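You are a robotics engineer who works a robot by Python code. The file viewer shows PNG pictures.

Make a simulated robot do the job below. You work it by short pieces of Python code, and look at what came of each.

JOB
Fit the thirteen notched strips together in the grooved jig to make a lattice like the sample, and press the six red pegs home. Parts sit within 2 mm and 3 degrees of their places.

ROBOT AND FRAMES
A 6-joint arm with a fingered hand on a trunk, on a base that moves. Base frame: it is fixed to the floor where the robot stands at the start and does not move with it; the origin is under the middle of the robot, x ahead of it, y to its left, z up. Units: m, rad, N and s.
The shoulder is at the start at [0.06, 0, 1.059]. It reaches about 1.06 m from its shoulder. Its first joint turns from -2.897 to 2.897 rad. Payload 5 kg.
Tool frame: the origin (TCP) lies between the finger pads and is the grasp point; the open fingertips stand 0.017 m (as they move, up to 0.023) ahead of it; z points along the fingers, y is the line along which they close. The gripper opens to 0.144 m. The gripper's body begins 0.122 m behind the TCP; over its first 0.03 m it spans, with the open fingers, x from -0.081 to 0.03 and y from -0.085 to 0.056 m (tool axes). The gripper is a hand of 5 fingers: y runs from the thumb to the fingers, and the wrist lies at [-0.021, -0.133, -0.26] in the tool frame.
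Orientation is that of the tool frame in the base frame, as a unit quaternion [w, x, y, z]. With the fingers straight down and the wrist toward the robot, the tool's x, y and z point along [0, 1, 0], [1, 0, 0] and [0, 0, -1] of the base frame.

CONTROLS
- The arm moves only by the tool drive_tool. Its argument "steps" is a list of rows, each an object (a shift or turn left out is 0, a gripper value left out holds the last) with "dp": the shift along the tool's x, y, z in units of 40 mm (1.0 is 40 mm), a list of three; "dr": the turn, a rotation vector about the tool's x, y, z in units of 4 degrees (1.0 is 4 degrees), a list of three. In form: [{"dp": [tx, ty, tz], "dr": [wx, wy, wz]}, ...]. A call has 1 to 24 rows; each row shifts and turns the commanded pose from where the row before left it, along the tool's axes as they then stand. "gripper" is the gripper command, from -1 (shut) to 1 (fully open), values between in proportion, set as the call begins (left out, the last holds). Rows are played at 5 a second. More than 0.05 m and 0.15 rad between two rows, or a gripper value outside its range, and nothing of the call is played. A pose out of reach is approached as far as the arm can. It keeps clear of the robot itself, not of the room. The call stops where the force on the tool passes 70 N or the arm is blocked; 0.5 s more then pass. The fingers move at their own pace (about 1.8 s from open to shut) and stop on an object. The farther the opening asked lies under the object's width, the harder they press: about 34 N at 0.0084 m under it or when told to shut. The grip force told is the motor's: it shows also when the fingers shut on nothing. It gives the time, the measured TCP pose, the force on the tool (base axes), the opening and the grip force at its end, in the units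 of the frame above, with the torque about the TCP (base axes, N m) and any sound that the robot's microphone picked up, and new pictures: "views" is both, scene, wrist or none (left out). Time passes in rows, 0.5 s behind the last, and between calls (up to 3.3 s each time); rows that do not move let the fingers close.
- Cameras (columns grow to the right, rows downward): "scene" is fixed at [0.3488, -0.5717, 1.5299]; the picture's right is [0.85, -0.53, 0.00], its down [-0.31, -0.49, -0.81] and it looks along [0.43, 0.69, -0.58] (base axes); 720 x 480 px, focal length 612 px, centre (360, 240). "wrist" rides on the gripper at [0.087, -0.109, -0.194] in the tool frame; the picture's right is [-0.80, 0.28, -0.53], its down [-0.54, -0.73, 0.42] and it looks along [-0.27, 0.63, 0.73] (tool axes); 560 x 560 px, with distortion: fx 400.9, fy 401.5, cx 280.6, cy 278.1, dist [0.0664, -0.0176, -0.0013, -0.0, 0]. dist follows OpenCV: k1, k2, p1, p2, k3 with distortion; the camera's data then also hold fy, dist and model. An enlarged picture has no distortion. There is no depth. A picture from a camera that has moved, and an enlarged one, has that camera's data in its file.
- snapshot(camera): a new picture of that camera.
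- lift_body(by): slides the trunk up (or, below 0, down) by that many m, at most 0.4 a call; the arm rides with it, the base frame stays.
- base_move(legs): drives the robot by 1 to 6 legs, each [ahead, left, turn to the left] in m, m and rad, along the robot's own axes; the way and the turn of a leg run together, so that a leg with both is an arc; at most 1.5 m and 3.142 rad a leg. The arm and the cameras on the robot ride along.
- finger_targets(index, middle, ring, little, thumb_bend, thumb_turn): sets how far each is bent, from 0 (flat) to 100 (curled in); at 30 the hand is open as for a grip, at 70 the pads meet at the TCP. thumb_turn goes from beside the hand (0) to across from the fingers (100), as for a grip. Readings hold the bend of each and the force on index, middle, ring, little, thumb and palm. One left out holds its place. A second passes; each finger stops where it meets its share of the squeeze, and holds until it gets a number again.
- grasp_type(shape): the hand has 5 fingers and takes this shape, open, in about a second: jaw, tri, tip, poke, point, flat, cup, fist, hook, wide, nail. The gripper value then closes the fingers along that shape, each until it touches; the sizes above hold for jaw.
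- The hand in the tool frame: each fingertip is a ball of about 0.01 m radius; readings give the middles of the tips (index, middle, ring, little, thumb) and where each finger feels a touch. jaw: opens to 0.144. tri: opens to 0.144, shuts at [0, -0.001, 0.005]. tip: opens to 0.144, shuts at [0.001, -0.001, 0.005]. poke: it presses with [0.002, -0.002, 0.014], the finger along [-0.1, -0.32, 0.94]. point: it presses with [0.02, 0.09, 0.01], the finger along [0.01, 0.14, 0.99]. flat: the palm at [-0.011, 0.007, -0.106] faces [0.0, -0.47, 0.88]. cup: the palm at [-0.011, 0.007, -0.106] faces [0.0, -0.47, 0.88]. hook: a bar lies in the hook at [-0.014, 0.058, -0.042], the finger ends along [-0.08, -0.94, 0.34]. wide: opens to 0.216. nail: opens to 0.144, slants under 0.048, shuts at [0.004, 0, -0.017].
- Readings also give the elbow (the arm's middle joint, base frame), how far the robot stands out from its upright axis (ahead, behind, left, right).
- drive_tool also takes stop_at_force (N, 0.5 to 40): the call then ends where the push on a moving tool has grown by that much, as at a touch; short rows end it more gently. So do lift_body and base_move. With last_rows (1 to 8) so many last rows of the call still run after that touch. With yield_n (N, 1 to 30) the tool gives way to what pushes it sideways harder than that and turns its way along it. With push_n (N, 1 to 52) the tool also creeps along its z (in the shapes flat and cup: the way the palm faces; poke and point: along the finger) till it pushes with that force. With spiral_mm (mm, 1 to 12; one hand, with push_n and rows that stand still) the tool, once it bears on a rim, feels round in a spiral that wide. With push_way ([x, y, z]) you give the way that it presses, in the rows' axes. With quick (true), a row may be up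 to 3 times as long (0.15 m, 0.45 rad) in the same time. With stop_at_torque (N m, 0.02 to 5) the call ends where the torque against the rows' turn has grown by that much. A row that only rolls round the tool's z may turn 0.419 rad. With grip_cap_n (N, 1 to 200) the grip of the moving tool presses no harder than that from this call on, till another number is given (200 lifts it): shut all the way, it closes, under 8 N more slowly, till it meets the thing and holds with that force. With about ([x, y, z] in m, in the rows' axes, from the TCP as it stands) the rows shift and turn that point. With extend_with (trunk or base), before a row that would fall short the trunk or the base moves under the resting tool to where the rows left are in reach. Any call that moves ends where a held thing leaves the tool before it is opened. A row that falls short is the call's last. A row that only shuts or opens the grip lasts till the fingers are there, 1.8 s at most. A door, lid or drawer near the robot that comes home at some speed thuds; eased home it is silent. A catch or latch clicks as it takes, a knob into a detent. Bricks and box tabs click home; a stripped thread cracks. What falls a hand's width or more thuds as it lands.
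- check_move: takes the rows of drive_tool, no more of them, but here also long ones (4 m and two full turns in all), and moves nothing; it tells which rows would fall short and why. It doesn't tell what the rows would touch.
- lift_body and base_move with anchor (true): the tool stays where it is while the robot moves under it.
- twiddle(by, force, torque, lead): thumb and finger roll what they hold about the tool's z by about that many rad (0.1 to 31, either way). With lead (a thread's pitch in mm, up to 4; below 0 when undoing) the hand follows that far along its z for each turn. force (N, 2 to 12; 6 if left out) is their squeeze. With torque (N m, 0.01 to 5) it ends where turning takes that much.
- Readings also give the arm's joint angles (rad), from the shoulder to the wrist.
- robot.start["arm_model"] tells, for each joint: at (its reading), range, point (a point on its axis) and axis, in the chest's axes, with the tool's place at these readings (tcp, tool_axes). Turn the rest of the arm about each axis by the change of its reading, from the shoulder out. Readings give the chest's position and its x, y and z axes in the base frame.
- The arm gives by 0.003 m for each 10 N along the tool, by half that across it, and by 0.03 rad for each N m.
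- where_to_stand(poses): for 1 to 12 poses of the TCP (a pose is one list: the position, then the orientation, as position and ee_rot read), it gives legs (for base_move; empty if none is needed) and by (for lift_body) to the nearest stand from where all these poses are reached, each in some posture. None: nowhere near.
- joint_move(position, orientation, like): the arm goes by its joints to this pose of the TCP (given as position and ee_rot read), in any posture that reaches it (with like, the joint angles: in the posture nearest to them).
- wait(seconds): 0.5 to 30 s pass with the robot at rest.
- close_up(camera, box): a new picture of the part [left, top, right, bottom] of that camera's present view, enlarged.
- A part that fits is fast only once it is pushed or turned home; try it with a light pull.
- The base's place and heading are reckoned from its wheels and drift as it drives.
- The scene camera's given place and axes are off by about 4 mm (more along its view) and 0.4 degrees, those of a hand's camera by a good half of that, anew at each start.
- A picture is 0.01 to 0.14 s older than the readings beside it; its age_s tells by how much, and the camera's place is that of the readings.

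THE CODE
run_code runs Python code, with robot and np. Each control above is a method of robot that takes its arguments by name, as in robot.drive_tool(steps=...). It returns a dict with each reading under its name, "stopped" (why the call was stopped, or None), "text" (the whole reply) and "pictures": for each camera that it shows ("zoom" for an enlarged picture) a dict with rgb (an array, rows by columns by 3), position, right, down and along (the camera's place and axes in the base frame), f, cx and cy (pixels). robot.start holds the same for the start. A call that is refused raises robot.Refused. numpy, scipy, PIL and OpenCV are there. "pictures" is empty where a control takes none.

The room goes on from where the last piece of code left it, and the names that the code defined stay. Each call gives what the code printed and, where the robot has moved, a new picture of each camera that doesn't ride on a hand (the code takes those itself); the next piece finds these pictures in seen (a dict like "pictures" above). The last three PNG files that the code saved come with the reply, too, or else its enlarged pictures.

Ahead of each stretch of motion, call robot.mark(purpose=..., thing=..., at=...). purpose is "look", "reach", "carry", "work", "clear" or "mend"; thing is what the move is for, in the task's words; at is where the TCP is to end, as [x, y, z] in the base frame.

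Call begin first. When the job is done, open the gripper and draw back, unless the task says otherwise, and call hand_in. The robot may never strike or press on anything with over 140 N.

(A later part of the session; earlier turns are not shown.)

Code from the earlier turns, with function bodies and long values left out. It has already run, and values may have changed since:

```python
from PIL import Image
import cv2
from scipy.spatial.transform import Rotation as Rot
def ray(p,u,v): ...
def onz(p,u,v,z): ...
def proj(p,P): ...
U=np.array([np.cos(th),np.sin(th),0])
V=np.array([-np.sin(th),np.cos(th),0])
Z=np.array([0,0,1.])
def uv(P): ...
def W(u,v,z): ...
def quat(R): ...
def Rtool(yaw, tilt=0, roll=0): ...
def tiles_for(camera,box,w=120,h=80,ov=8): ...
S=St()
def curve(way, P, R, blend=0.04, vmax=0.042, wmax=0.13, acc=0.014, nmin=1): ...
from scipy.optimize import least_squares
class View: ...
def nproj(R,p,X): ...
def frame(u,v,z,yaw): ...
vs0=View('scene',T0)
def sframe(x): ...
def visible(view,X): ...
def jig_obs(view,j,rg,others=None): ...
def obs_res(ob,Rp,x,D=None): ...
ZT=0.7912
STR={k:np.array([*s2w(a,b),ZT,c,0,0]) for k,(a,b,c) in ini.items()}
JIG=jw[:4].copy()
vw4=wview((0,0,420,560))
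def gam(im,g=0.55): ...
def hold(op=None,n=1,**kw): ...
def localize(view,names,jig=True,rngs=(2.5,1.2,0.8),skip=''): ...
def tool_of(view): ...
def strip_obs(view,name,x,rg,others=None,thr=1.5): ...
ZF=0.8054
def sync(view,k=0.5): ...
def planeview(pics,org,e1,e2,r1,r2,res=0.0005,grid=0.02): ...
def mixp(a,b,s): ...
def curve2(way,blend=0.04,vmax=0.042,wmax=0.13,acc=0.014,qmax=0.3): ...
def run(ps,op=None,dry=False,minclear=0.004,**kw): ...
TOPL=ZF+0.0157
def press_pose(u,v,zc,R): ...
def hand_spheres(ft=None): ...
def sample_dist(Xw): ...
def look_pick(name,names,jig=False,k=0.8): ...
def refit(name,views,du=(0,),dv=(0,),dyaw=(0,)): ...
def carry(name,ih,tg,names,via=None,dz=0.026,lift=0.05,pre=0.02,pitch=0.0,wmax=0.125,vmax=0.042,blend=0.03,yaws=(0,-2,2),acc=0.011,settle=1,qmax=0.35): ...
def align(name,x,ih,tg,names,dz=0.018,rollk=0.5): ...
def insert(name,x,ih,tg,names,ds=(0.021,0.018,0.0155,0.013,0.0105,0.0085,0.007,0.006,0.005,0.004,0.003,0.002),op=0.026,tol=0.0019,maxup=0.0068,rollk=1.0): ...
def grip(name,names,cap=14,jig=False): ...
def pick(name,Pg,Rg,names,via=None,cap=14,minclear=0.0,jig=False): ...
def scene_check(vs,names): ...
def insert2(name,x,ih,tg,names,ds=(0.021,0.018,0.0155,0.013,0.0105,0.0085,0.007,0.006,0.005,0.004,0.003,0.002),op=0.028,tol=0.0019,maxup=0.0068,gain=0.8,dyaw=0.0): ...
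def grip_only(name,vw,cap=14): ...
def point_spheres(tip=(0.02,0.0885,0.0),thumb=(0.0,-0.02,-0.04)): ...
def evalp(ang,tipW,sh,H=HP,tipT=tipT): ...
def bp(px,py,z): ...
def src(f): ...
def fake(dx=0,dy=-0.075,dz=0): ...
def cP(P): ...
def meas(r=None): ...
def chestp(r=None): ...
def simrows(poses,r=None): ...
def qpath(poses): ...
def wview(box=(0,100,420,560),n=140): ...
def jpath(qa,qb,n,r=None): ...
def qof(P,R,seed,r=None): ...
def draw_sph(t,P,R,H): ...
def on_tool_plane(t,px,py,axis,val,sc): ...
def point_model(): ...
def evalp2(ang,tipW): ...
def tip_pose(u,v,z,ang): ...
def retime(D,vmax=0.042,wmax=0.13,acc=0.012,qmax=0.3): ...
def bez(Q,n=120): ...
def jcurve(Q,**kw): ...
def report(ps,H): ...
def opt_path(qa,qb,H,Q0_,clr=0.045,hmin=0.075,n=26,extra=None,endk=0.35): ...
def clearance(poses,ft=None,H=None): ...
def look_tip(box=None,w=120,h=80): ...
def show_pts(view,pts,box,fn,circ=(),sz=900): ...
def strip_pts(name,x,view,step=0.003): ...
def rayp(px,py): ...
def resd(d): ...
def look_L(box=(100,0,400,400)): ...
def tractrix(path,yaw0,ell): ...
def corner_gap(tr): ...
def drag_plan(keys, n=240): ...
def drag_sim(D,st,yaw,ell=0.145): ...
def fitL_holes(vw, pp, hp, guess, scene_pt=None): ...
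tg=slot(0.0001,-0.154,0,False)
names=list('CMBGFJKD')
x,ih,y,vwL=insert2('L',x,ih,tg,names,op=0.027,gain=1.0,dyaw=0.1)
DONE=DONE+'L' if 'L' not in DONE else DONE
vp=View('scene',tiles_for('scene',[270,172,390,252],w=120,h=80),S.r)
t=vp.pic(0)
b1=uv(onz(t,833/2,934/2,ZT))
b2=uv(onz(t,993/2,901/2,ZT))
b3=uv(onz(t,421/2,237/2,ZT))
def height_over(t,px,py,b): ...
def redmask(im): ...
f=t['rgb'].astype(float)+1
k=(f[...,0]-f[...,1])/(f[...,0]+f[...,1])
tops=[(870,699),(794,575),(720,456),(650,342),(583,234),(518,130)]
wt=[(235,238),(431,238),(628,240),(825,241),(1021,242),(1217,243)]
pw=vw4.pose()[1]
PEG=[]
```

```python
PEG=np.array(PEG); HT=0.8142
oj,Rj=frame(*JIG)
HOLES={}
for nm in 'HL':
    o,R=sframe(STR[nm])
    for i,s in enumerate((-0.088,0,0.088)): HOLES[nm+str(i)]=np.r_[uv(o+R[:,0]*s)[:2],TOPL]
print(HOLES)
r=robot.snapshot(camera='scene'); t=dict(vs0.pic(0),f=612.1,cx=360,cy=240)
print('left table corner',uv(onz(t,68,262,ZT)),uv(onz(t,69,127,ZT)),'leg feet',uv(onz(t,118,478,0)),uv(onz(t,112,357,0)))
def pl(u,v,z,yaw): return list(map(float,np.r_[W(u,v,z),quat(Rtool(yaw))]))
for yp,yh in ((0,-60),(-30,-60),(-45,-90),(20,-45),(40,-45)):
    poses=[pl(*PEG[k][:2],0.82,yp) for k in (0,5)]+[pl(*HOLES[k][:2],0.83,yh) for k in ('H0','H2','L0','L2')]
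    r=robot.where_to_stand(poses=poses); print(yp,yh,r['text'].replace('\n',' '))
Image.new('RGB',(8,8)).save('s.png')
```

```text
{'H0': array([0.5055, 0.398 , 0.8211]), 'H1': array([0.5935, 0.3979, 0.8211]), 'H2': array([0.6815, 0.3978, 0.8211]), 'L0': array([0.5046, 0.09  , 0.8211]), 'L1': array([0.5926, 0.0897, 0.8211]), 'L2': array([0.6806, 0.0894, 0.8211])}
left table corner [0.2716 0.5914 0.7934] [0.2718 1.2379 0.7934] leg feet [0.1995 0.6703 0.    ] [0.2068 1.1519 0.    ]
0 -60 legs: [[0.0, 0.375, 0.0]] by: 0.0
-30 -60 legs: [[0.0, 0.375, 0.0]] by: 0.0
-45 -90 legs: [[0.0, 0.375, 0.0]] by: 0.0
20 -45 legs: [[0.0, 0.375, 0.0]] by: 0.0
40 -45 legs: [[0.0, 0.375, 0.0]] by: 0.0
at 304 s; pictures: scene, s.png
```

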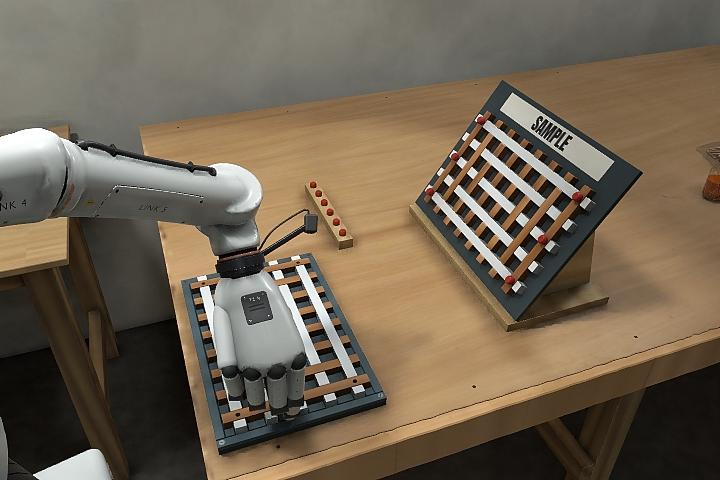

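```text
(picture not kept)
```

```python
for left in (0.22,0.3,0.375):
    rf=fake(dy=left); print('left',left,uv(chestp(rf)[0]).round(3))
    for nm,(u,v) in [('P0',PEG[0][:2]),('P5',PEG[5][:2])]+[(k,HOLES[k][:2]) for k in ('H0','H2','L0','L2')]:
        row=[]
        for yaw in (15,0,-20,-45,-70):
            q,e=qof(W(u,v,0.82),Rtool(yaw),[-0.3,0.3,1.8,-0.5,1.2,0.5],rf); row.append('%d:[%.2f %.2f %.2f]%s'%(yaw,q[1],q[2],q[4],'!' if e>1e-3 else ''))
        print('  ',nm,' '.join(row))
```

```text
left 0.22 [0.117 0.172 0.929]
   P0 15:[0.37 1.70 0.51] 0:[0.39 1.68 0.65] -20:[0.45 1.59 0.94] -45:[0.59 1.38 1.37] -70:[0.77 1.07 1.82]
   P5 15:[0.68 1.23 0.79] 0:[0.73 1.15 0.99] -20:[0.85 0.94 1.35] -45:[1.29 0.15 2.10]! -70:[1.25 0.25 2.30]!
   H0 15:[-0.41 2.55 0.52] 0:[-0.36 2.52 0.75] -20:[-0.25 2.43 1.05] -45:[-0.09 2.27 1.38] -70:[0.07 2.10 1.65]
   H2 15:[0.04 2.13 0.39] 0:[0.05 2.12 0.54] -20:[0.12 2.04 0.84] -45:[0.24 1.88 1.24] -70:[0.39 1.67 1.60]
   L0 15:[-0.43 2.57 0.85] 0:[-0.53 2.63 0.65] -20:[-0.61 2.68 0.50] -45:[-0.56 2.65 0.77] -70:[-0.40 2.54 1.14]
   L2 15:[0.03 2.14 0.64] 0:[-0.02 2.20 0.44] -20:[-0.05 2.24 0.38] -45:[-0.01 2.19 0.71] -70:[0.11 2.05 1.10]
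left 0.3 [0.102 0.251 0.929]
   P0 15:[0.34 1.75 0.47] 0:[0.34 1.74 0.56] -20:[0.39 1.68 0.82] -45:[0.51 1.50 1.23] -70:[0.68 1.23 1.67]
   P5 15:[0.57 1.40 0.67] 0:[0.61 1.35 0.85] -20:[0.70 1.20 1.18] -45:[0.90 0.86 1.67] -70:[1.23 0.28 2.31]!
   H0 15:[-0.50 2.61 0.45] 0:[-0.48 2.60 0.60] -20:[-0.39 2.54 0.91] -45:[-0.22 2.40 1.26] -70:[-0.06 2.24 1.54]
   H2 15:[0.02 2.16 0.37] 0:[0.02 2.16 0.44] -20:[0.06 2.11 0.71] -45:[0.17 1.97 1.10] -70:[0.32 1.78 1.48]
   L0 15:[-0.23 2.40 0.93] 0:[-0.32 2.49 0.72] -20:[-0.42 2.56 0.47] -45:[-0.44 2.57 0.54] -70:[-0.33 2.49 0.92]
   L2 15:[0.16 1.99 0.76] 0:[0.09 2.07 0.54] -20:[0.05 2.13 0.37] -45:[0.06 2.11 0.59] -70:[0.16 1.99 0.98]
left 0.375 [0.087 0.324 0.929]
   P0 15:[0.34 1.75 0.48] 0:[0.33 1.76 0.50] -20:[0.36 1.72 0.72] -45:[0.46 1.57 1.12] -70:[0.62 1.33 1.55]
   P5 15:[0.50 1.51 0.59] 0:[0.52 1.48 0.74] -20:[0.60 1.36 1.04] -45:[0.76 1.10 1.49] -70:[1.02 0.64 2.06]
   H0 15:[-0.50 2.61 0.49] 0:[-0.52 2.63 0.48] -20:[-0.47 2.59 0.74] -45:[-0.32 2.48 1.11] -70:[-0.15 2.33 1.42]
   H2 15:[0.04 2.13 0.42] 0:[0.02 2.16 0.38] -20:[0.04 2.14 0.59] -45:[0.13 2.02 0.98] -70:[0.27 1.84 1.36]
   L0 15:[-0.04 2.22 1.01] 0:[-0.13 2.32 0.79] -20:[-0.23 2.41 0.51] -45:[-0.28 2.45 0.41] -70:[-0.22 2.40 0.75]
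   L2 15:[0.29 1.82 0.87] 0:[0.22 1.91 0.65] -20:[0.16 1.99 0.42] -45:[0.16 2.00 0.52] -70:[0.23 1.90 0.90]
at 304 s; pictures: none, as the robot has not moved
```

```python
sync(vwL,0.3)
YP=-50
Pm=W(0.70,0.075,0.90); Rm_=Rtool(YP)
ps=curve2([(S.P+0.055*Z,S.R),(Pm,Rm_)],0.03,0.04,0.125,0.011,0.35)
robot.mark(purpose='clear',thing='the strip just set in',at=[float(c) for c in Pm])
r=run(ps,op=0.031)
vb0=wview((0,0,560,560)); localize(vb0,list(DONE)); sync(vb0,0.8)
pre=dict(r=S.r,P=S.P.copy(),R=S.R.copy(),v=tool_of(vb0))
Image.fromarray(robot.snapshot(camera='wrist')['pictures']['wrist']['rgb']).save('a.png')
robot.mark(purpose='reach',thing='the first red peg',at=[float(c) for c in W(*PEG[0][:2],0.81)])
r=robot.base_move(legs=[[0.0,0.375,0.0]]); S.r=r; print(r['text'])
r=robot.grasp_type(shape='nail'); S.r=r; print(r['text'])
vb1=wview((0,0,560,560))
Image.fromarray(robot.snapshot(camera='wrist')['pictures']['wrist']['rgb']).save('b.png')
```

```text
vision-cmd mm [-0.23 -0.96 -1.39] deg [ 0.1   0.15 -0.04]
10 rows {'q': array([-0.27, -0.02,  1.99, -1.08,  1.32,  1.28]), 'err': 0.0, 'q5': 1.32, 'lim': 0.44, 'step': 0.11} sample 0.2619 every row is in reach
t 306.5 uvz [0.6976 0.075  0.8993] err mm [-2.4 -0.  -0.7] rot err deg [ 0.15 -0.05  0.12] F [ 0.1 -0.1 -0.6] T [-0.01 -0.01 -0.01] open 0.0309 grip 0.1 stop None []
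loc {'J': 9, 'M': 14, 'F': 17, 'C': 8, 'G': 29, 'L': 32} med 0.06 d [-0.    0.11 -1.26] [ 0.17 -0.06  0.09]
vision-cmd mm [-0.96 -0.1  -3.12] deg [0.21 0.01 0.26]
clock: 308.7
position: [0.6988, 0.3123, 0.8997]
ee_rot: [0.001, 0.968, 0.249, 0.0]
contact_force: [-0.8, 0.4, 0.2]
torque: [-0.1, 0.02, -0.02]
opening: 0.0309
grasp_force: 0.0
shape: tip
bend: [61.0, 93.0, 95.0, 96.0, 62.0, 100.0]
finger forces: [0.1, 0.1, 0.0, 0.1, 0.1, 0.0]
fingertips: [[0.0003, 0.0251, 0.0066], [-0.0118, -0.0047, -0.0673], [-0.0352, -0.0099, -0.0785], [-0.0522, -0.0121, -0.0875], [-0.0005, -0.0268, 0.0048]]
joint angles: [-0.272, -0.024, 0.0, 1.993, -1.082, 1.326, 1.278]
elbow: [0.2361, 0.3061, 1.2844]
trunk travel left (down, up): [-0.338, 0.252]
robot x, y, heading: [0.1493, 0.3005, 0.011]
stands out: [0.606, 0.319, 0.319, 0.319]
chest position: [0.1487, 0.2992, 0.9306]
chest axes: [[1.0, 0.0097, -0.0006], [-0.0097, 1.0, -0.0019], [0.0006, 0.0019, 1.0]]
clock: 309.6
position: [0.6982, 0.3109, 0.9008]
ee_rot: [-0.001, 0.968, 0.251, 0.0]
contact_force: [-0.3, 0.5, 0.6]
torque: [0.0, 0.0, 0.03]
opening: 0.137
grasp_force: 0.0
shape: nail
bend: [31.0, 93.0, 95.0, 96.0, 33.0, 98.0]
finger forces: [0.0, 0.1, 0.0, 0.0, 0.0, 0.0]
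fingertips: [[0.0011, 0.0804, 0.0038], [-0.0118, -0.0047, -0.0673], [-0.0352, -0.0099, -0.0785], [-0.0522, -0.0121, -0.0875], [0.0, -0.0811, 0.0035]]
joint angles: [-0.272, -0.024, 0.0, 1.993, -1.079, 1.325, 1.276]
elbow: [0.2382, 0.305, 1.2836]
trunk travel left (down, up): [-0.338, 0.252]
robot x, y, heading: [0.1493, 0.3005, 0.011]
stands out: [0.606, 0.319, 0.319, 0.319]
chest position: [0.1494, 0.2981, 0.9294]
chest axes: [[1.0, 0.0097, -0.0006], [-0.0097, 1.0, -0.0006], [0.0006, 0.0006, 1.0]]
at 310 s; pictures: scene, a.png, b.png
```

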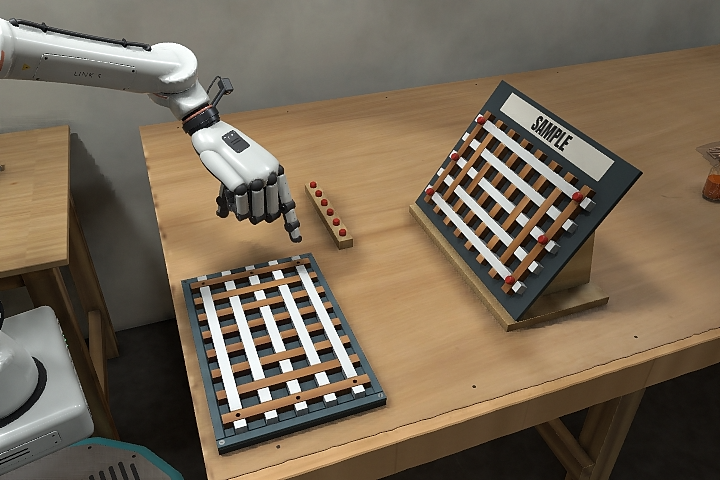

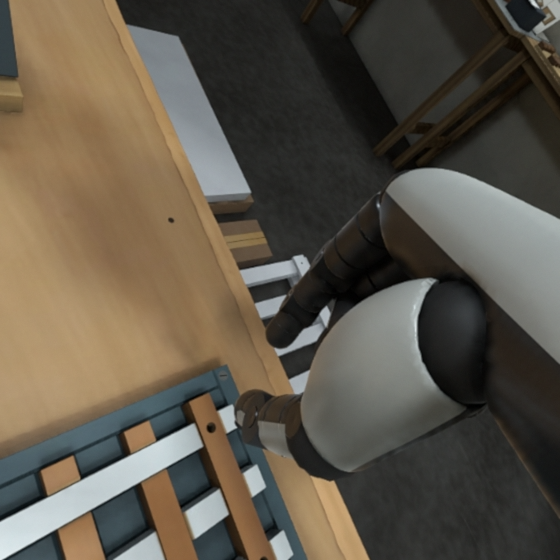

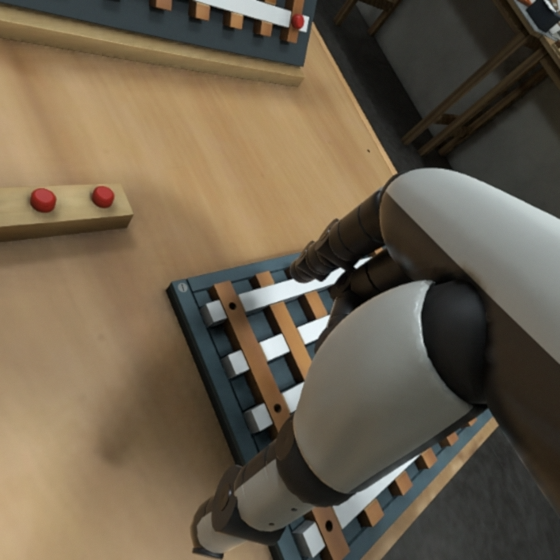

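```python
PROF=dict(r=0.007,h1=0.0082,h=0.0112,rt=0.0049,rs=0.0032,ls=0.015)
def patch(view,c,rad,sz=400):
    Rc,p=view.pose(); q,z=nproj(Rc,p,np.array([c])); q=q[0]; half=rad/((c-p)@Rc[:,2]); lo=q-half; f=sz/(2*half); out=np.zeros((sz,sz,3),np.uint8)
    for t in view.tiles:
        k=f/t['f']; M=np.array([[k,0,(0.5-t['cx'])*k-lo[0]*f-0.5],[0,k,(0.5-t['cy'])*k-lo[1]*f-0.5]])
        mk=cv2.warpAffine(np.full(t['rgb'].shape[:2],255,np.uint8),M,(sz,sz))>250
        if mk.any(): out[mk]=cv2.warpAffine(t['rgb'],M,(sz,sz),flags=cv2.INTER_CUBIC,borderMode=cv2.BORDER_REPLICATE)[mk]
    return out,lo,f
def redness(im):
    f=cv2.GaussianBlur(im.astype(np.float32),(0,0),1.0); return f[...,0]-1.9*f[...,1]-2+0.35*(f[...,2]-f[...,1]).clip(-30,0)
def red_contour(view,c,rad=0.016,sz=400):
    im,lo,f=patch(view,c,rad,sz); m=(redness(im)>0).astype(np.uint8); m=cv2.morphologyEx(m,cv2.MORPH_OPEN,np.ones((5,5),np.uint8)); m=cv2.morphologyEx(m,cv2.MORPH_CLOSE,np.ones((5,5),np.uint8))
    cs=[k[:,0] for k in cv2.findContours(m,cv2.RETR_EXTERNAL,cv2.CHAIN_APPROX_NONE)[0] if len(k)>40]
    pts=np.concatenate(cs)[::3] if cs else np.zeros((0,2))
    return dict(view=view,im=im,lo=lo,f=f,q=(pts+0.5)/f+lo,z=2*rad*f/sz*rad/rad*1.0*(sz/(2*rad)/f)*(2*rad*f/sz)**-1*f*2*rad/sz)
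ang48=np.linspace(0,2*np.pi,48,endpoint=False); CIR=np.stack([np.cos(ang48),np.sin(ang48)],1)
def peg_hulls(B,ax,Rc,p,prof=None,shank=False):
    pr=prof or PROF; e1=np.cross(ax,[1,0,0]); e1/=np.linalg.norm(e1); e2=np.cross(ax,e1); out=[]
    parts=[[(pr['r'],0),(pr['r'],pr['h1']),(pr['rt'],pr['h'])]]+([[(pr['rs'],0),(pr['rs'],-pr['ls']+pr.get('lc',0.002)),(pr.get('rtip',0.002),-pr['ls'])]] if shank else [])
    for part in parts:
        X=np.concatenate([B+ax*z+r*(CIR[:,:1]*e1+CIR[:,1:]*e2) for r,z in part]); q=nproj(Rc,p,X)[0]
        out.append(q[cv2.convexHull((q*1000).astype(np.float32),returnPoints=False)[:,0]])
    return out
def hull_dist(q,Hh):
    d=np.roll(Hh,-1,0)-Hh; n=np.stack([d[:,1],-d[:,0]],1); n/=np.linalg.norm(n,axis=1)[:,None]+1e-15
    if ((Hh.mean(0)-Hh[0])@n[0])>0: n=-n
    return (q@n.T-(Hh*n).sum(1)).max(1)
def peg_res(ct,B,ax=Z,Rp=None,prof=None,shank=False):
    Rc,p=Rp or ct['view'].pose(); z=(B-p)@Rc[:,2]
    return np.min([hull_dist(ct['q'],h) for h in peg_hulls(B,ax,Rc,p,prof,shank)],0)*z
def draw_peg(ct,B,ax=Z,shank=False,scale=1):
    im=np.ascontiguousarray(cv2.resize(gam(ct['im'],0.7),None,fx=scale,fy=scale,interpolation=cv2.INTER_CUBIC))
    for h in peg_hulls(B,ax,*ct['view'].pose(),None,shank): cv2.polylines(im,[(((h-ct['lo'])*ct['f']*scale-0.5)*8).astype(np.int32)],True,(0,255,0),1,cv2.LINE_AA,3)
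    for q in ((ct['q']-ct['lo'])*ct['f']*scale)[::2]: im[int(q[1]),int(q[0])]=(0,255,255)
    return im
PB=[W(p[0],p[1],HT) for p in PEG]
cs_=[red_contour(vp,b+0.005*Z,0.014,200) for b in PB]; cw_=[red_contour(vw4,b+0.005*Z,0.014,200) for b in PB]
def res(x):
    pr=dict(PROF,r=x[0],h1=x[1],h=x[2],rt=x[3]); e=[]
    for k in range(6):
        B=W(x[5+2*k],x[6+2*k],x[4]); e+=[peg_res(cs_[k],B,prof=pr),peg_res(cw_[k],B,prof=pr)]
    return np.concatenate(e)/0.00015
o=least_squares(res,np.r_[0.007,0.0082,0.0112,0.0049,HT,PEG[:,:2].ravel()],loss='cauchy',x_scale=0.001); print(o.x.round(5),np.median(abs(o.fun))*0.15)
PROF.update(r=o.x[0],h1=o.x[1],h=o.x[2],rt=o.x[3]); HT=o.x[4]; PB=[W(o.x[5+2*k],o.x[6+2*k],HT) for k in range(6)]
Image.fromarray(np.vstack([np.hstack([draw_peg(c,b) for c,b in zip(cc,PB)]) for cc in (cs_,cw_)])).save('a.png')
```

```text
[0.0071 0.0076 0.01   0.0055 0.8153 0.7944 0.4633 0.7946 0.5034 0.7947 0.5435 0.7949 0.5835 0.795  0.6236 0.7952 0.6637] 0.08398978778395239
at 310 s; pictures: a.png
```

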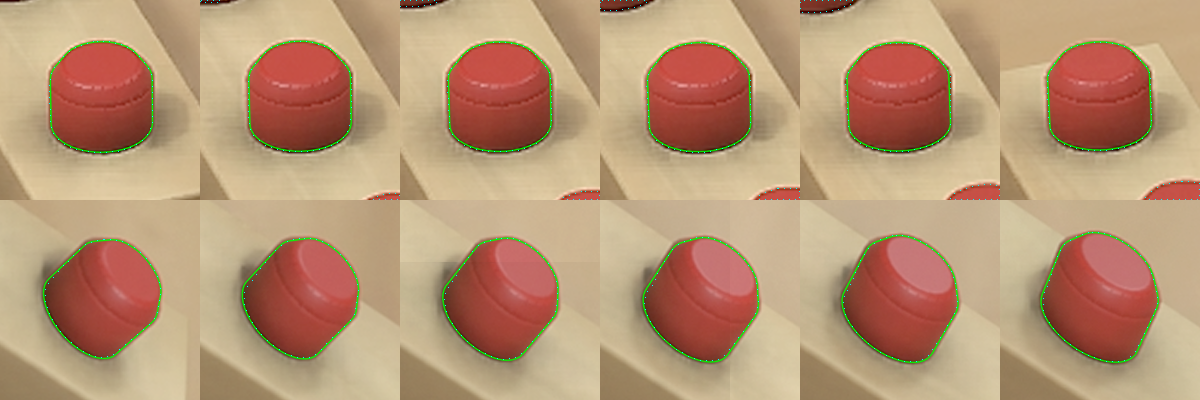

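```python
PEGS={k:PB[k] for k in range(6)}   # upright pegs whose places are known
def loc2(view,names,pegs=(),rngs=(2.5,1.2,0.8),sp=0.0012,sr=0.003,jig=False,verbose=True):
    for it,rg in enumerate(rngs):
        obs=[(strip_obs(view,k,STR[k],rg,STR),STR[k]) for k in names]+([(jig_obs(view,JIG,rg,STR),JIG)] if jig else []); obs=[o for o in obs if len(o[0]['I'])>5]
        cts=[]
        for k in pegs:
            ct=red_contour(view,PEGS[k]+0.005*Z,0.016 if it==0 else 0.012,300)
            if len(ct['q'])>20: ct['q']=ct['q'][::2]; cts.append((ct,PEGS[k]))
        sc=0.00015*(1 if rg<2 else rg)
        def raw(d):
            Rp=view.pose(d=d); return np.concatenate([obs_res(ob,Rp,x) for ob,x in obs]+[peg_res(ct,B,Rp=Rp) for ct,B in cts])
        def res(d):
            e=raw(d)/sc; return np.r_[np.sign(e)*np.sqrt(np.log1p(e*e))*0.5,d[:3]/sp,d[3:]/sr]
        view.d=least_squares(res,view.d,x_scale='jac').x
    if verbose: print('loc',{ob['name']:len(ob['I']) for ob,x in obs},[len(c['q']) for c,B in cts],'med %.2f'%(1000*np.median(abs(raw(view.d)))),'d',(uv(view.d[:3])*1000).round(2),np.degrees(uv(view.d[3:])).round(2))
    return cts
vb1.d=np.zeros(6)
loc2(vb1,[],pegs=(0,1),rngs=(6,3,1),sp=0.004,sr=0.005)
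cts=loc2(vb1,list('HAIGFJKD'),pegs=(0,1),rngs=(4,2.5,1.2,0.8),sp=0.004,sr=0.008,jig=True)
Pv,Rv=tool_of(vb1); Pb,Rb=meas(); print('vision-meas',uv(Pv-Pb)*1000,np.degrees(uv(Rot.from_matrix(Rv@Rb.T).as_rotvec())))
Pa,Ra=meas(pre['r']); print('before',uv(pre['v'][0]-Pa)*1000,np.degrees(uv(Rot.from_matrix(pre['v'][1]@Ra.T).as_rotvec())))
pts=np.concatenate([strip_pts(k,STR[k],vb1) for k in 'HAG']); 
show_pts(vb1,pts,(20,160,360,500),'a.png',[(b+0.005*Z,0.008) for b in PB[:2]],sz=1000);
```

```text
loc {} [99, 102] med 0.06 d [-1.41 -1.44  0.6 ] [ 0.09  0.01 -0.22]
loc {'H': 34, 'A': 22, 'I': 9, 'G': 38, 'F': 27, 'J': 12} [99, 102] med 0.08 d [-0.96 -1.73  1.4 ] [ 0.17  0.14 -0.23]
vision-meas [-0.6454 -1.0015 -0.8298] [ 0.1279  0.1371 -0.2856]
before [ 1.3982 -0.049  -2.4213] [0.0522 0.0602 0.1356]
at 310 s; pictures: a.png
```

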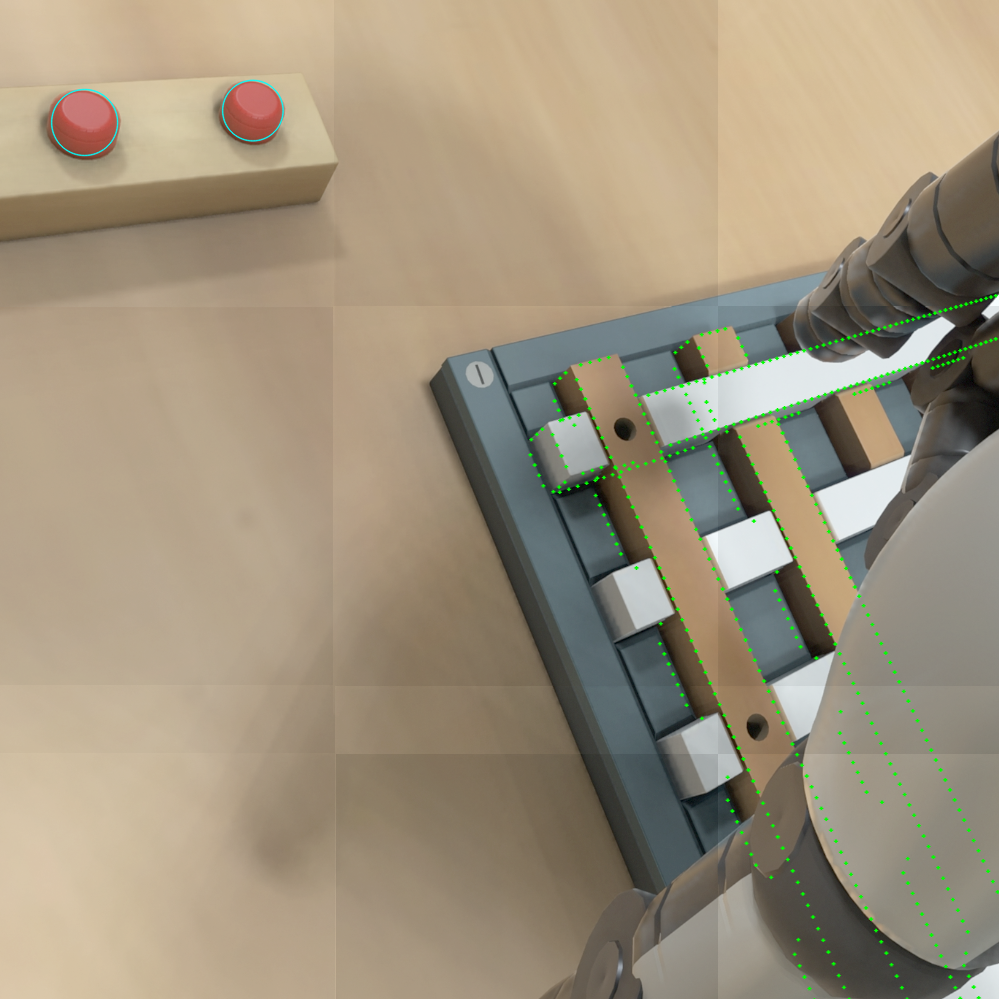

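```python
Rz=Rot.from_euler('z',-0.28,degrees=True).as_matrix(); COR=[Rz,Pb+W(-0.0007,-0.0012,0)-Rz@Pb]
S.P=Pv+(pre['P']-pre['v'][0]); S.R=Rv.copy()
Rg=Rtool(YP); Ph=PB[0]+0.034*Z-Rg@np.array([0.003,0,0])
ps=curve2([(Ph+0.025*Z,Rg),(Ph,Rg)],0.03,0.04,0.125,0.009,0.35)
robot.mark(purpose='reach',thing='the first red peg',at=[float(c) for c in PB[0]])
r=run(ps+[ps[-1]],op=0.024,grip_cap_n=6); print(r['fingertips'],r['bend'])
vw=wview((0,140,420,560)); cts=loc2(vw,[],pegs=(0,1,2),rngs=(3,1,1)); sync(vw,0.8)
Pt,Rt=tool_of(vw); ft=np.array(r['fingertips'])
show_pts(vw,[],(130,260,370,500),'a.png',[(Pt+Rt@ft[0],0.009),(Pt+Rt@ft[4],0.009),(PB[0]+0.005*Z,0.008)],sz=900)
def sc_shot(c,fn='b.png',w=90,h=60,k=1.5,circ=()):
    q=proj(dict(vs0.pic(0),f=612.1,cx=360,cy=240),c)[0]; v=View('scene',tiles_for('scene',[int(q[0]-w/2),int(q[1]-h*0.6),int(q[0]-w/2)+w,int(q[1]-h*0.6)+h],w=w,h=h),S.r); t=v.pic(0)
    im=np.ascontiguousarray(cv2.resize(gam(t['rgb'],0.65),None,fx=k,fy=k,interpolation=cv2.INTER_CUBIC))
    for cc,rr in circ:
        q=proj(t,cc)[0]*k-0.5; cv2.circle(im,(int(q[0]*8),int(q[1]*8)),int(8*k*t['f']*rr/((cc-t['position'])@t['along'])),(0,255,255),1,cv2.LINE_AA,3)
    Image.fromarray(im).save(fn); return v
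vs=sc_shot(Pt-0.012*Z,circ=[(Pt+Rt@ft[0],0.009),(Pt+Rt@ft[4],0.009)])
```

```text
10 rows {'q': array([-0.17,  0.46,  1.5 , -1.06,  1.26,  1.22]), 'err': 0.0, 'q5': 1.26, 'lim': 0.57, 'step': 0.12} sample 0.1163 every row is in reach
t 312.1 uvz [0.7935 0.4614 0.849 ] err mm [ 1.4  0.1 -0.3] rot err deg [-0.1  -0.05 -0.02] F [ 0.2  0.1 -0.4] T [-0.    0.01 -0.01] open 0.0256 grip 0.1 stop None []
[[0.0033, 0.0226, -0.0157], [-0.0118, -0.0047, -0.0673], [-0.0352, -0.0099, -0.0785], [-0.0522, -0.0121, -0.0875], [0.0032, -0.0252, -0.0183]] [72.0, 93.0, 95.0, 96.0, 48.0, 100.0]
loc {} [94, 96, 96] med 0.09 d [-0.05 -0.7  -0.08] [ 0.11 -0.    0.04]
vision-cmd mm [ 0.8 -0.6 -1.2] deg [-0.1  -0.13  0.01]
at 312 s; pictures: scene, a.png, b.png
```

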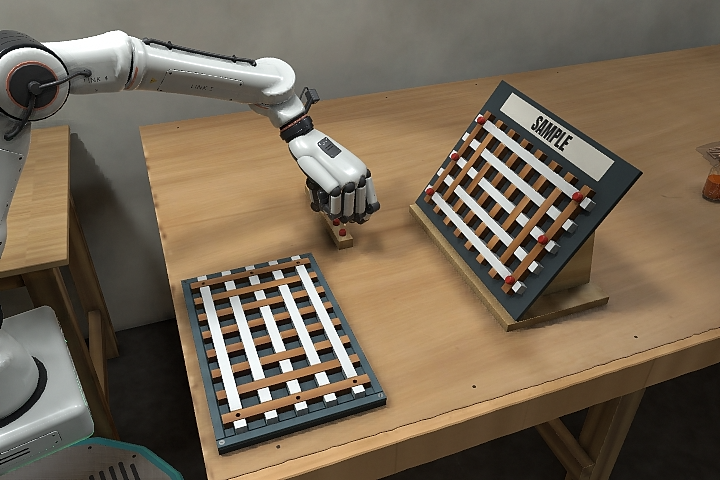

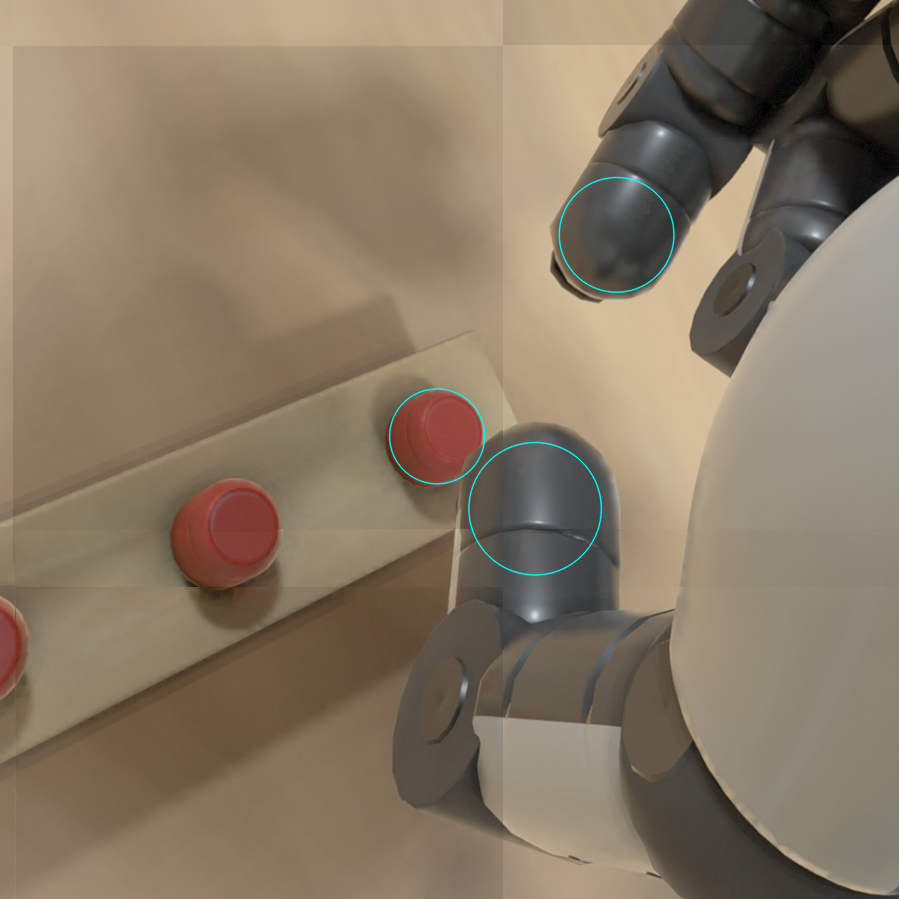

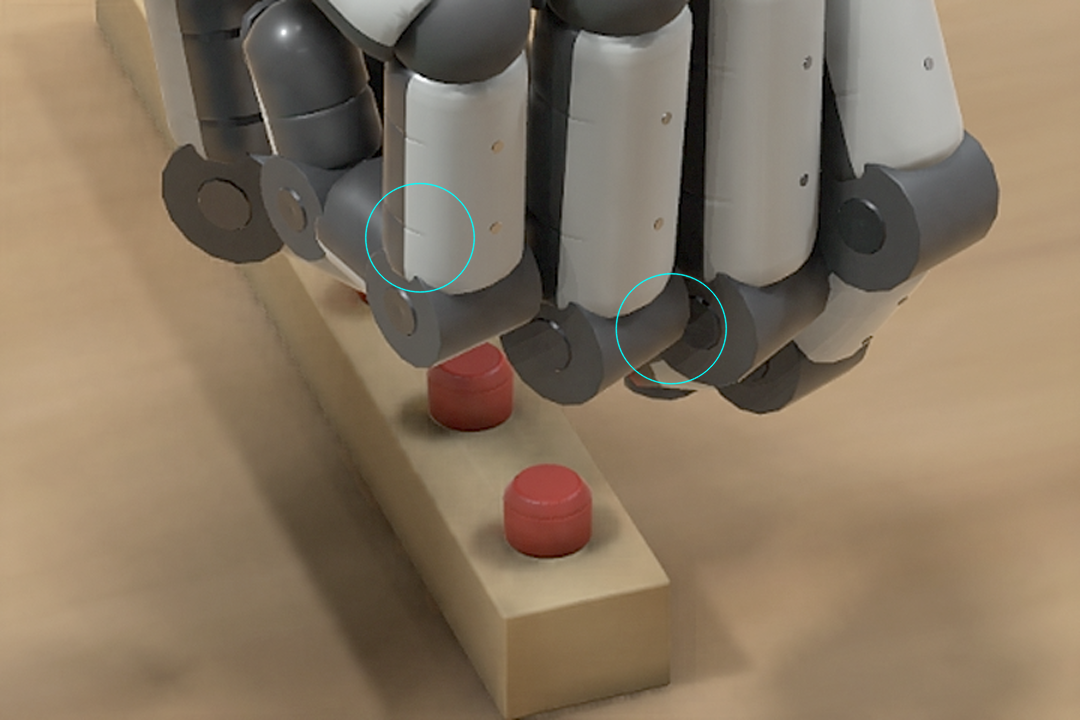

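```python
def nail_pose(B,ft,R,dz=0.0):
    m=(ft[0]+ft[4])/2; P=B-R@np.array([m[0],m[1],0]); P[2]=B[2]+ft[0][2]+0.011+dz; return P,R
Pg,Rg=nail_pose(PB[0],ft,Rg); print(uv(Pg),uv(S.P))
ps=curve([(Pg+0.018*Z,Rg),(Pg+0.005*Z,Rg)],S.P,S.R,vmax=0.005,acc=0.005,wmax=0.04,blend=0.004)+[(Pg+(0.005-0.001*k)*Z,Rg) for k in range(1,11)]
r=run(ps,stop_at_force=2.5); print(r['touch'],r['finger forces'],r['fingertips'])
vw=wview((0,140,420,560)); cts=loc2(vw,[],pegs=(0,1,2),rngs=(3,1,1)); sync(vw,0.5)
Pt,Rt=tool_of(vw); ft=np.array(r['fingertips']); print('peg in tool',((PB[0]-Pt)@Rt*1000).round(1))
show_pts(vw,[],(170,270,330,430),'a.png',[(Pt+Rt@ft[0],0.009),(Pt+Rt@ft[4],0.009)],sz=900)
vs=sc_shot(PB[0],circ=[(Pt+Rt@ft[0],0.009),(Pt+Rt@ft[4],0.009)])
```

```text
[0.7927 0.4602 0.8106] [0.7927 0.4609 0.8484]
18 rows {'q': array([-0.17,  0.5 ,  1.55, -1.06,  1.17,  1.31]), 'err': 0.0, 'q5': 1.17, 'lim': 1.01, 'step': 0.01} sample 0.1355 every row is in reach
t 315.9 uvz [0.7936 0.461  0.8115] err mm [0.8 0.7 0. ] rot err deg [-0.16 -0.2  -0.02] F [0.6 0.3 0.7] T [-0.02 -0.02  0.04] open 0.0245 grip 0.1 stop stopped in row 17: the force on the tool changed by as much as was asked; the commanded pose now lies on the row's line, as far along as the tool got []
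[[0.0073, 0.0149, -0.0061], None, None, None, None] [1.8, 0.1, 0.0, 0.0, 0.0, 0.0] [[0.0033, 0.0226, -0.0157], [-0.0118, -0.0047, -0.0673], [-0.0352, -0.0099, -0.0785], [-0.0522, -0.0121, -0.0875], [0.0034, -0.0234, -0.0183]]
loc {} [99, 111, 96] med 0.11 d [ 0.1  -0.71  0.14] [ 0.13  0.01 -0.07]
vision-cmd mm [ 0.56  0.41 -1.43] deg [-0.11 -0.25  0.02]
peg in tool [ 2.6 -1.3 -5.3]
at 316 s; pictures: scene, a.png, b.png
```

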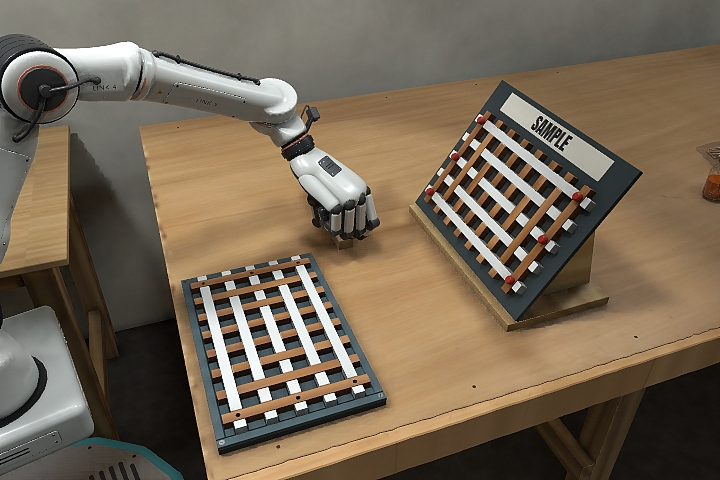

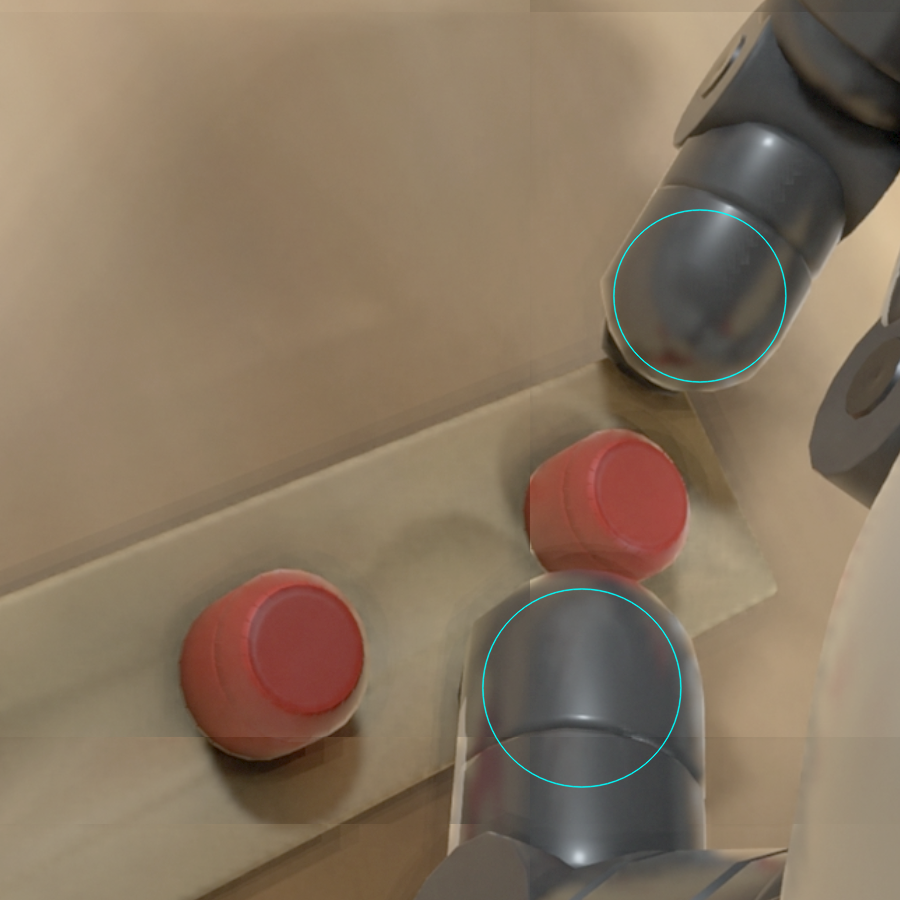

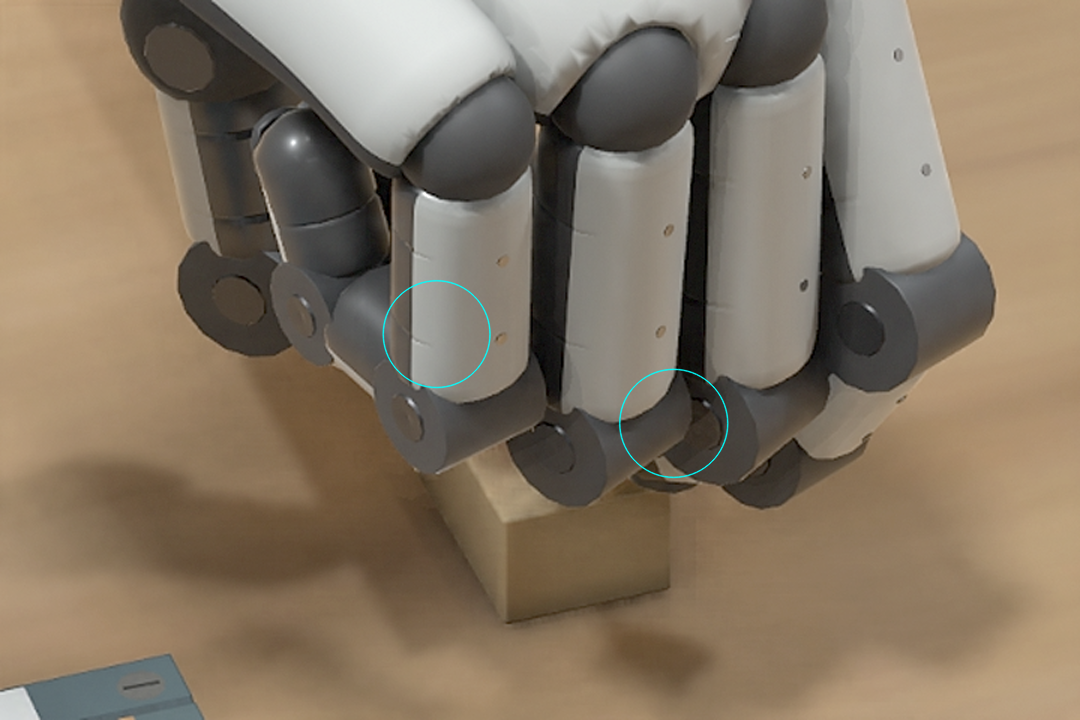

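```python
r=hold(0.0,n=2,grip_cap_n=6,push_n=3); print(r['text'])
vw=wview((0,140,420,560)); cts=loc2(vw,[],pegs=(1,2),rngs=(3,1,1))
Pt,Rt=tool_of(vw); ft=np.array(r['fingertips']); print('peg in tool',((PB[0]-Pt)@Rt*1000).round(1),uv(Pt-S.P))
ct=red_contour(vw,PB[0]+0.005*Z,0.02,450); Image.fromarray(draw_peg(ct,PB[0],scale=2)).save('a.png')
```

```text
t 317.6 uvz [0.7927 0.4596 0.8115] err mm [-0.3 -0.9  0.7] rot err deg [-0.1  -0.08 -0.17] F [ 0.8 -2.8  1.7] T [-0.02 -0.02 -0.02] open 0.0104 grip 6.2 stop None []
clock: 317.6
position: [0.8684, 0.2972, 0.8115]
ee_rot: [0.002, 0.969, 0.249, 0.001]
contact_force: [0.2, -2.9, 1.7]
mean force: [0.31, -2.6, 2.53]
torque: [-0.02, -0.02, -0.02]
opening: 0.0104
grasp_force: 6.2
shape: nail
bend: [74.0, 98.0, 100.0, 100.0, 52.0, 100.0]
finger forces: [7.0, 0.1, 0.1, 0.0, 3.3, 0.0]
fingertips: [[0.0052, 0.0141, -0.0157], [-0.0127, -0.0052, -0.0772], [-0.0345, -0.0088, -0.0878], [-0.0514, -0.0093, -0.096], [0.0027, -0.0168, -0.019]]
touch: [[0.0066, 0.0079, -0.0092], -, -, -, [0.0041, -0.0082, -0.0147]]
joint angles: [-0.173, 0.492, 0.0, 1.546, -1.07, 1.187, 1.306]
elbow: [0.4063, 0.3337, 1.2211]
joints allow a turn about the tool's z of: [1.222, -0.873]
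trunk travel left (down, up): [-0.338, 0.252]
robot x, y, heading: [0.1493, 0.3004, 0.011]
stands out: [0.775, 0.319, 0.319, 0.319]
chest position: [0.1496, 0.2988, 0.9288]
chest axes: [[1.0, 0.0096, -0.0013], [-0.0096, 1.0, -0.0004], [0.0013, 0.0004, 1.0]]
loc {} [107, 97] med 0.10 d [-1.42  0.41  0.31] [ 0.08  0.1  -0.  ]
peg in tool [ 3.4 -1.6 -5.3] [-0.0002 -0.0005 -0.0008]
at 318 s; pictures: scene, a.png
```

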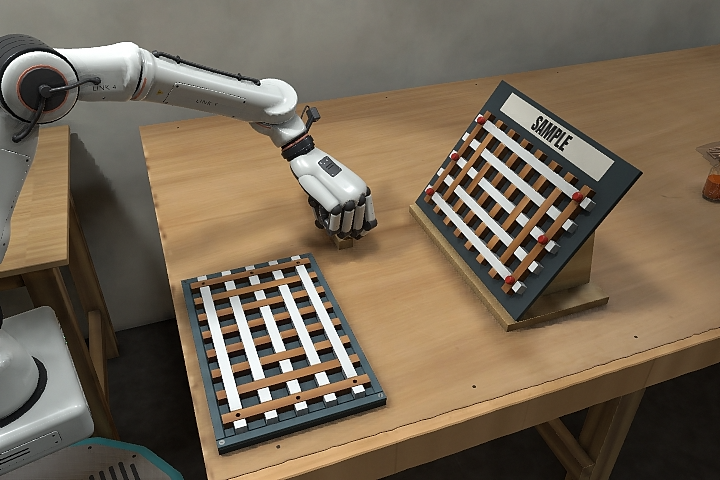

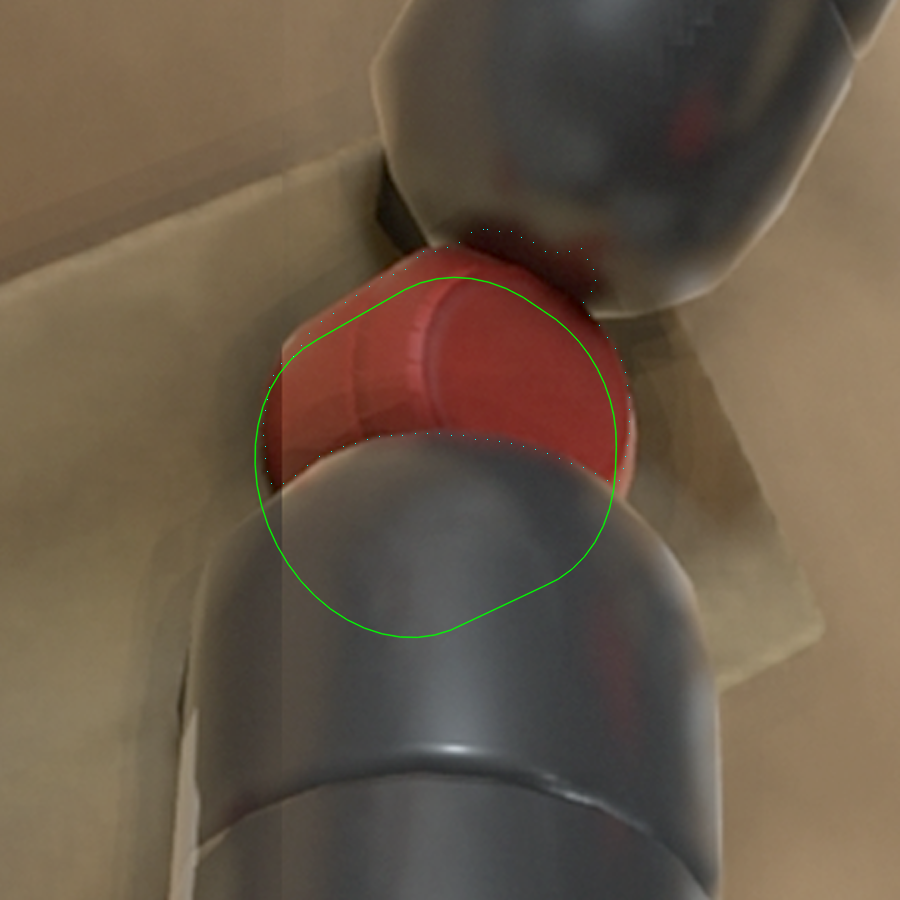

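```python
S.P=Pt.copy(); S.R=Rtool(YP)@np.eye(3) if False else mixp((Pt,Rt),(Pt,Rg),0.5)[1]
ps=[(S.P+dz*Z,S.R) for dz in (0.003,0.009,0.017,0.025,0.032,0.036)]
robot.mark(purpose='carry',thing='the first red peg',at=[float(c) for c in W(*HOLES['L2'])])
r=run(ps); print(r['touch'],r['finger forces'],r['fingertips'])
vw=wview((0,140,420,560)); cts=loc2(vw,[],pegs=(1,2),rngs=(3,1,1))
Pt,Rt=tool_of(vw); Bn=Pt+Rt@np.array([0.0034,-0.0016,-0.0053])
def wzoom(box=(205,290,299,384)):
    v=View('wrist',[robot.close_up(camera='wrist',box=list(box))['pictures']['zoom']],S.r); v.p0=cP(v.p0); v.R0=COR[0]@v.R0; return v
vz=wzoom(); vz.d=vw.d
ct=red_contour(vz,Bn,0.022,450); Image.fromarray(draw_peg(ct,Bn,shank=True,scale=2)).save('a.png')
vs=sc_shot(Bn,circ=[(Bn-0.015*Z,0.003)])
```

```text
6 rows {'q': array([-0.17,  0.46,  1.51, -1.06,  1.25,  1.22]), 'err': 0.0, 'q5': 1.19, 'lim': 1.02, 'step': 0.02} sample 0.141 every row is in reach
t 319.3 uvz [0.7948 0.4625 0.8447] err mm [ 1.9  2.6 -1.3] rot err deg [-0.22  0.08 -0.06] F [-0.2  0.1  0.6] T [ 0.01 -0.01 -0.01] open 0.0098 grip 6.5 stop None []
[[0.0041, 0.0059, -0.0146], None, None, None, [0.0039, -0.0097, -0.0137]] [4.1, 0.0, 0.0, 0.1, 4.1, 0.0] [[0.0053, 0.0135, -0.0166], [-0.0126, -0.0043, -0.0825], [-0.0361, -0.0076, -0.0931], [-0.0518, -0.007, -0.0996], [0.0025, -0.0171, -0.0181]]
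loc {} [95, 96] med 0.08 d [ 0.03 -0.26  0.93] [0.01 0.01 0.  ]
at 319 s; pictures: scene, a.png, b.png
```

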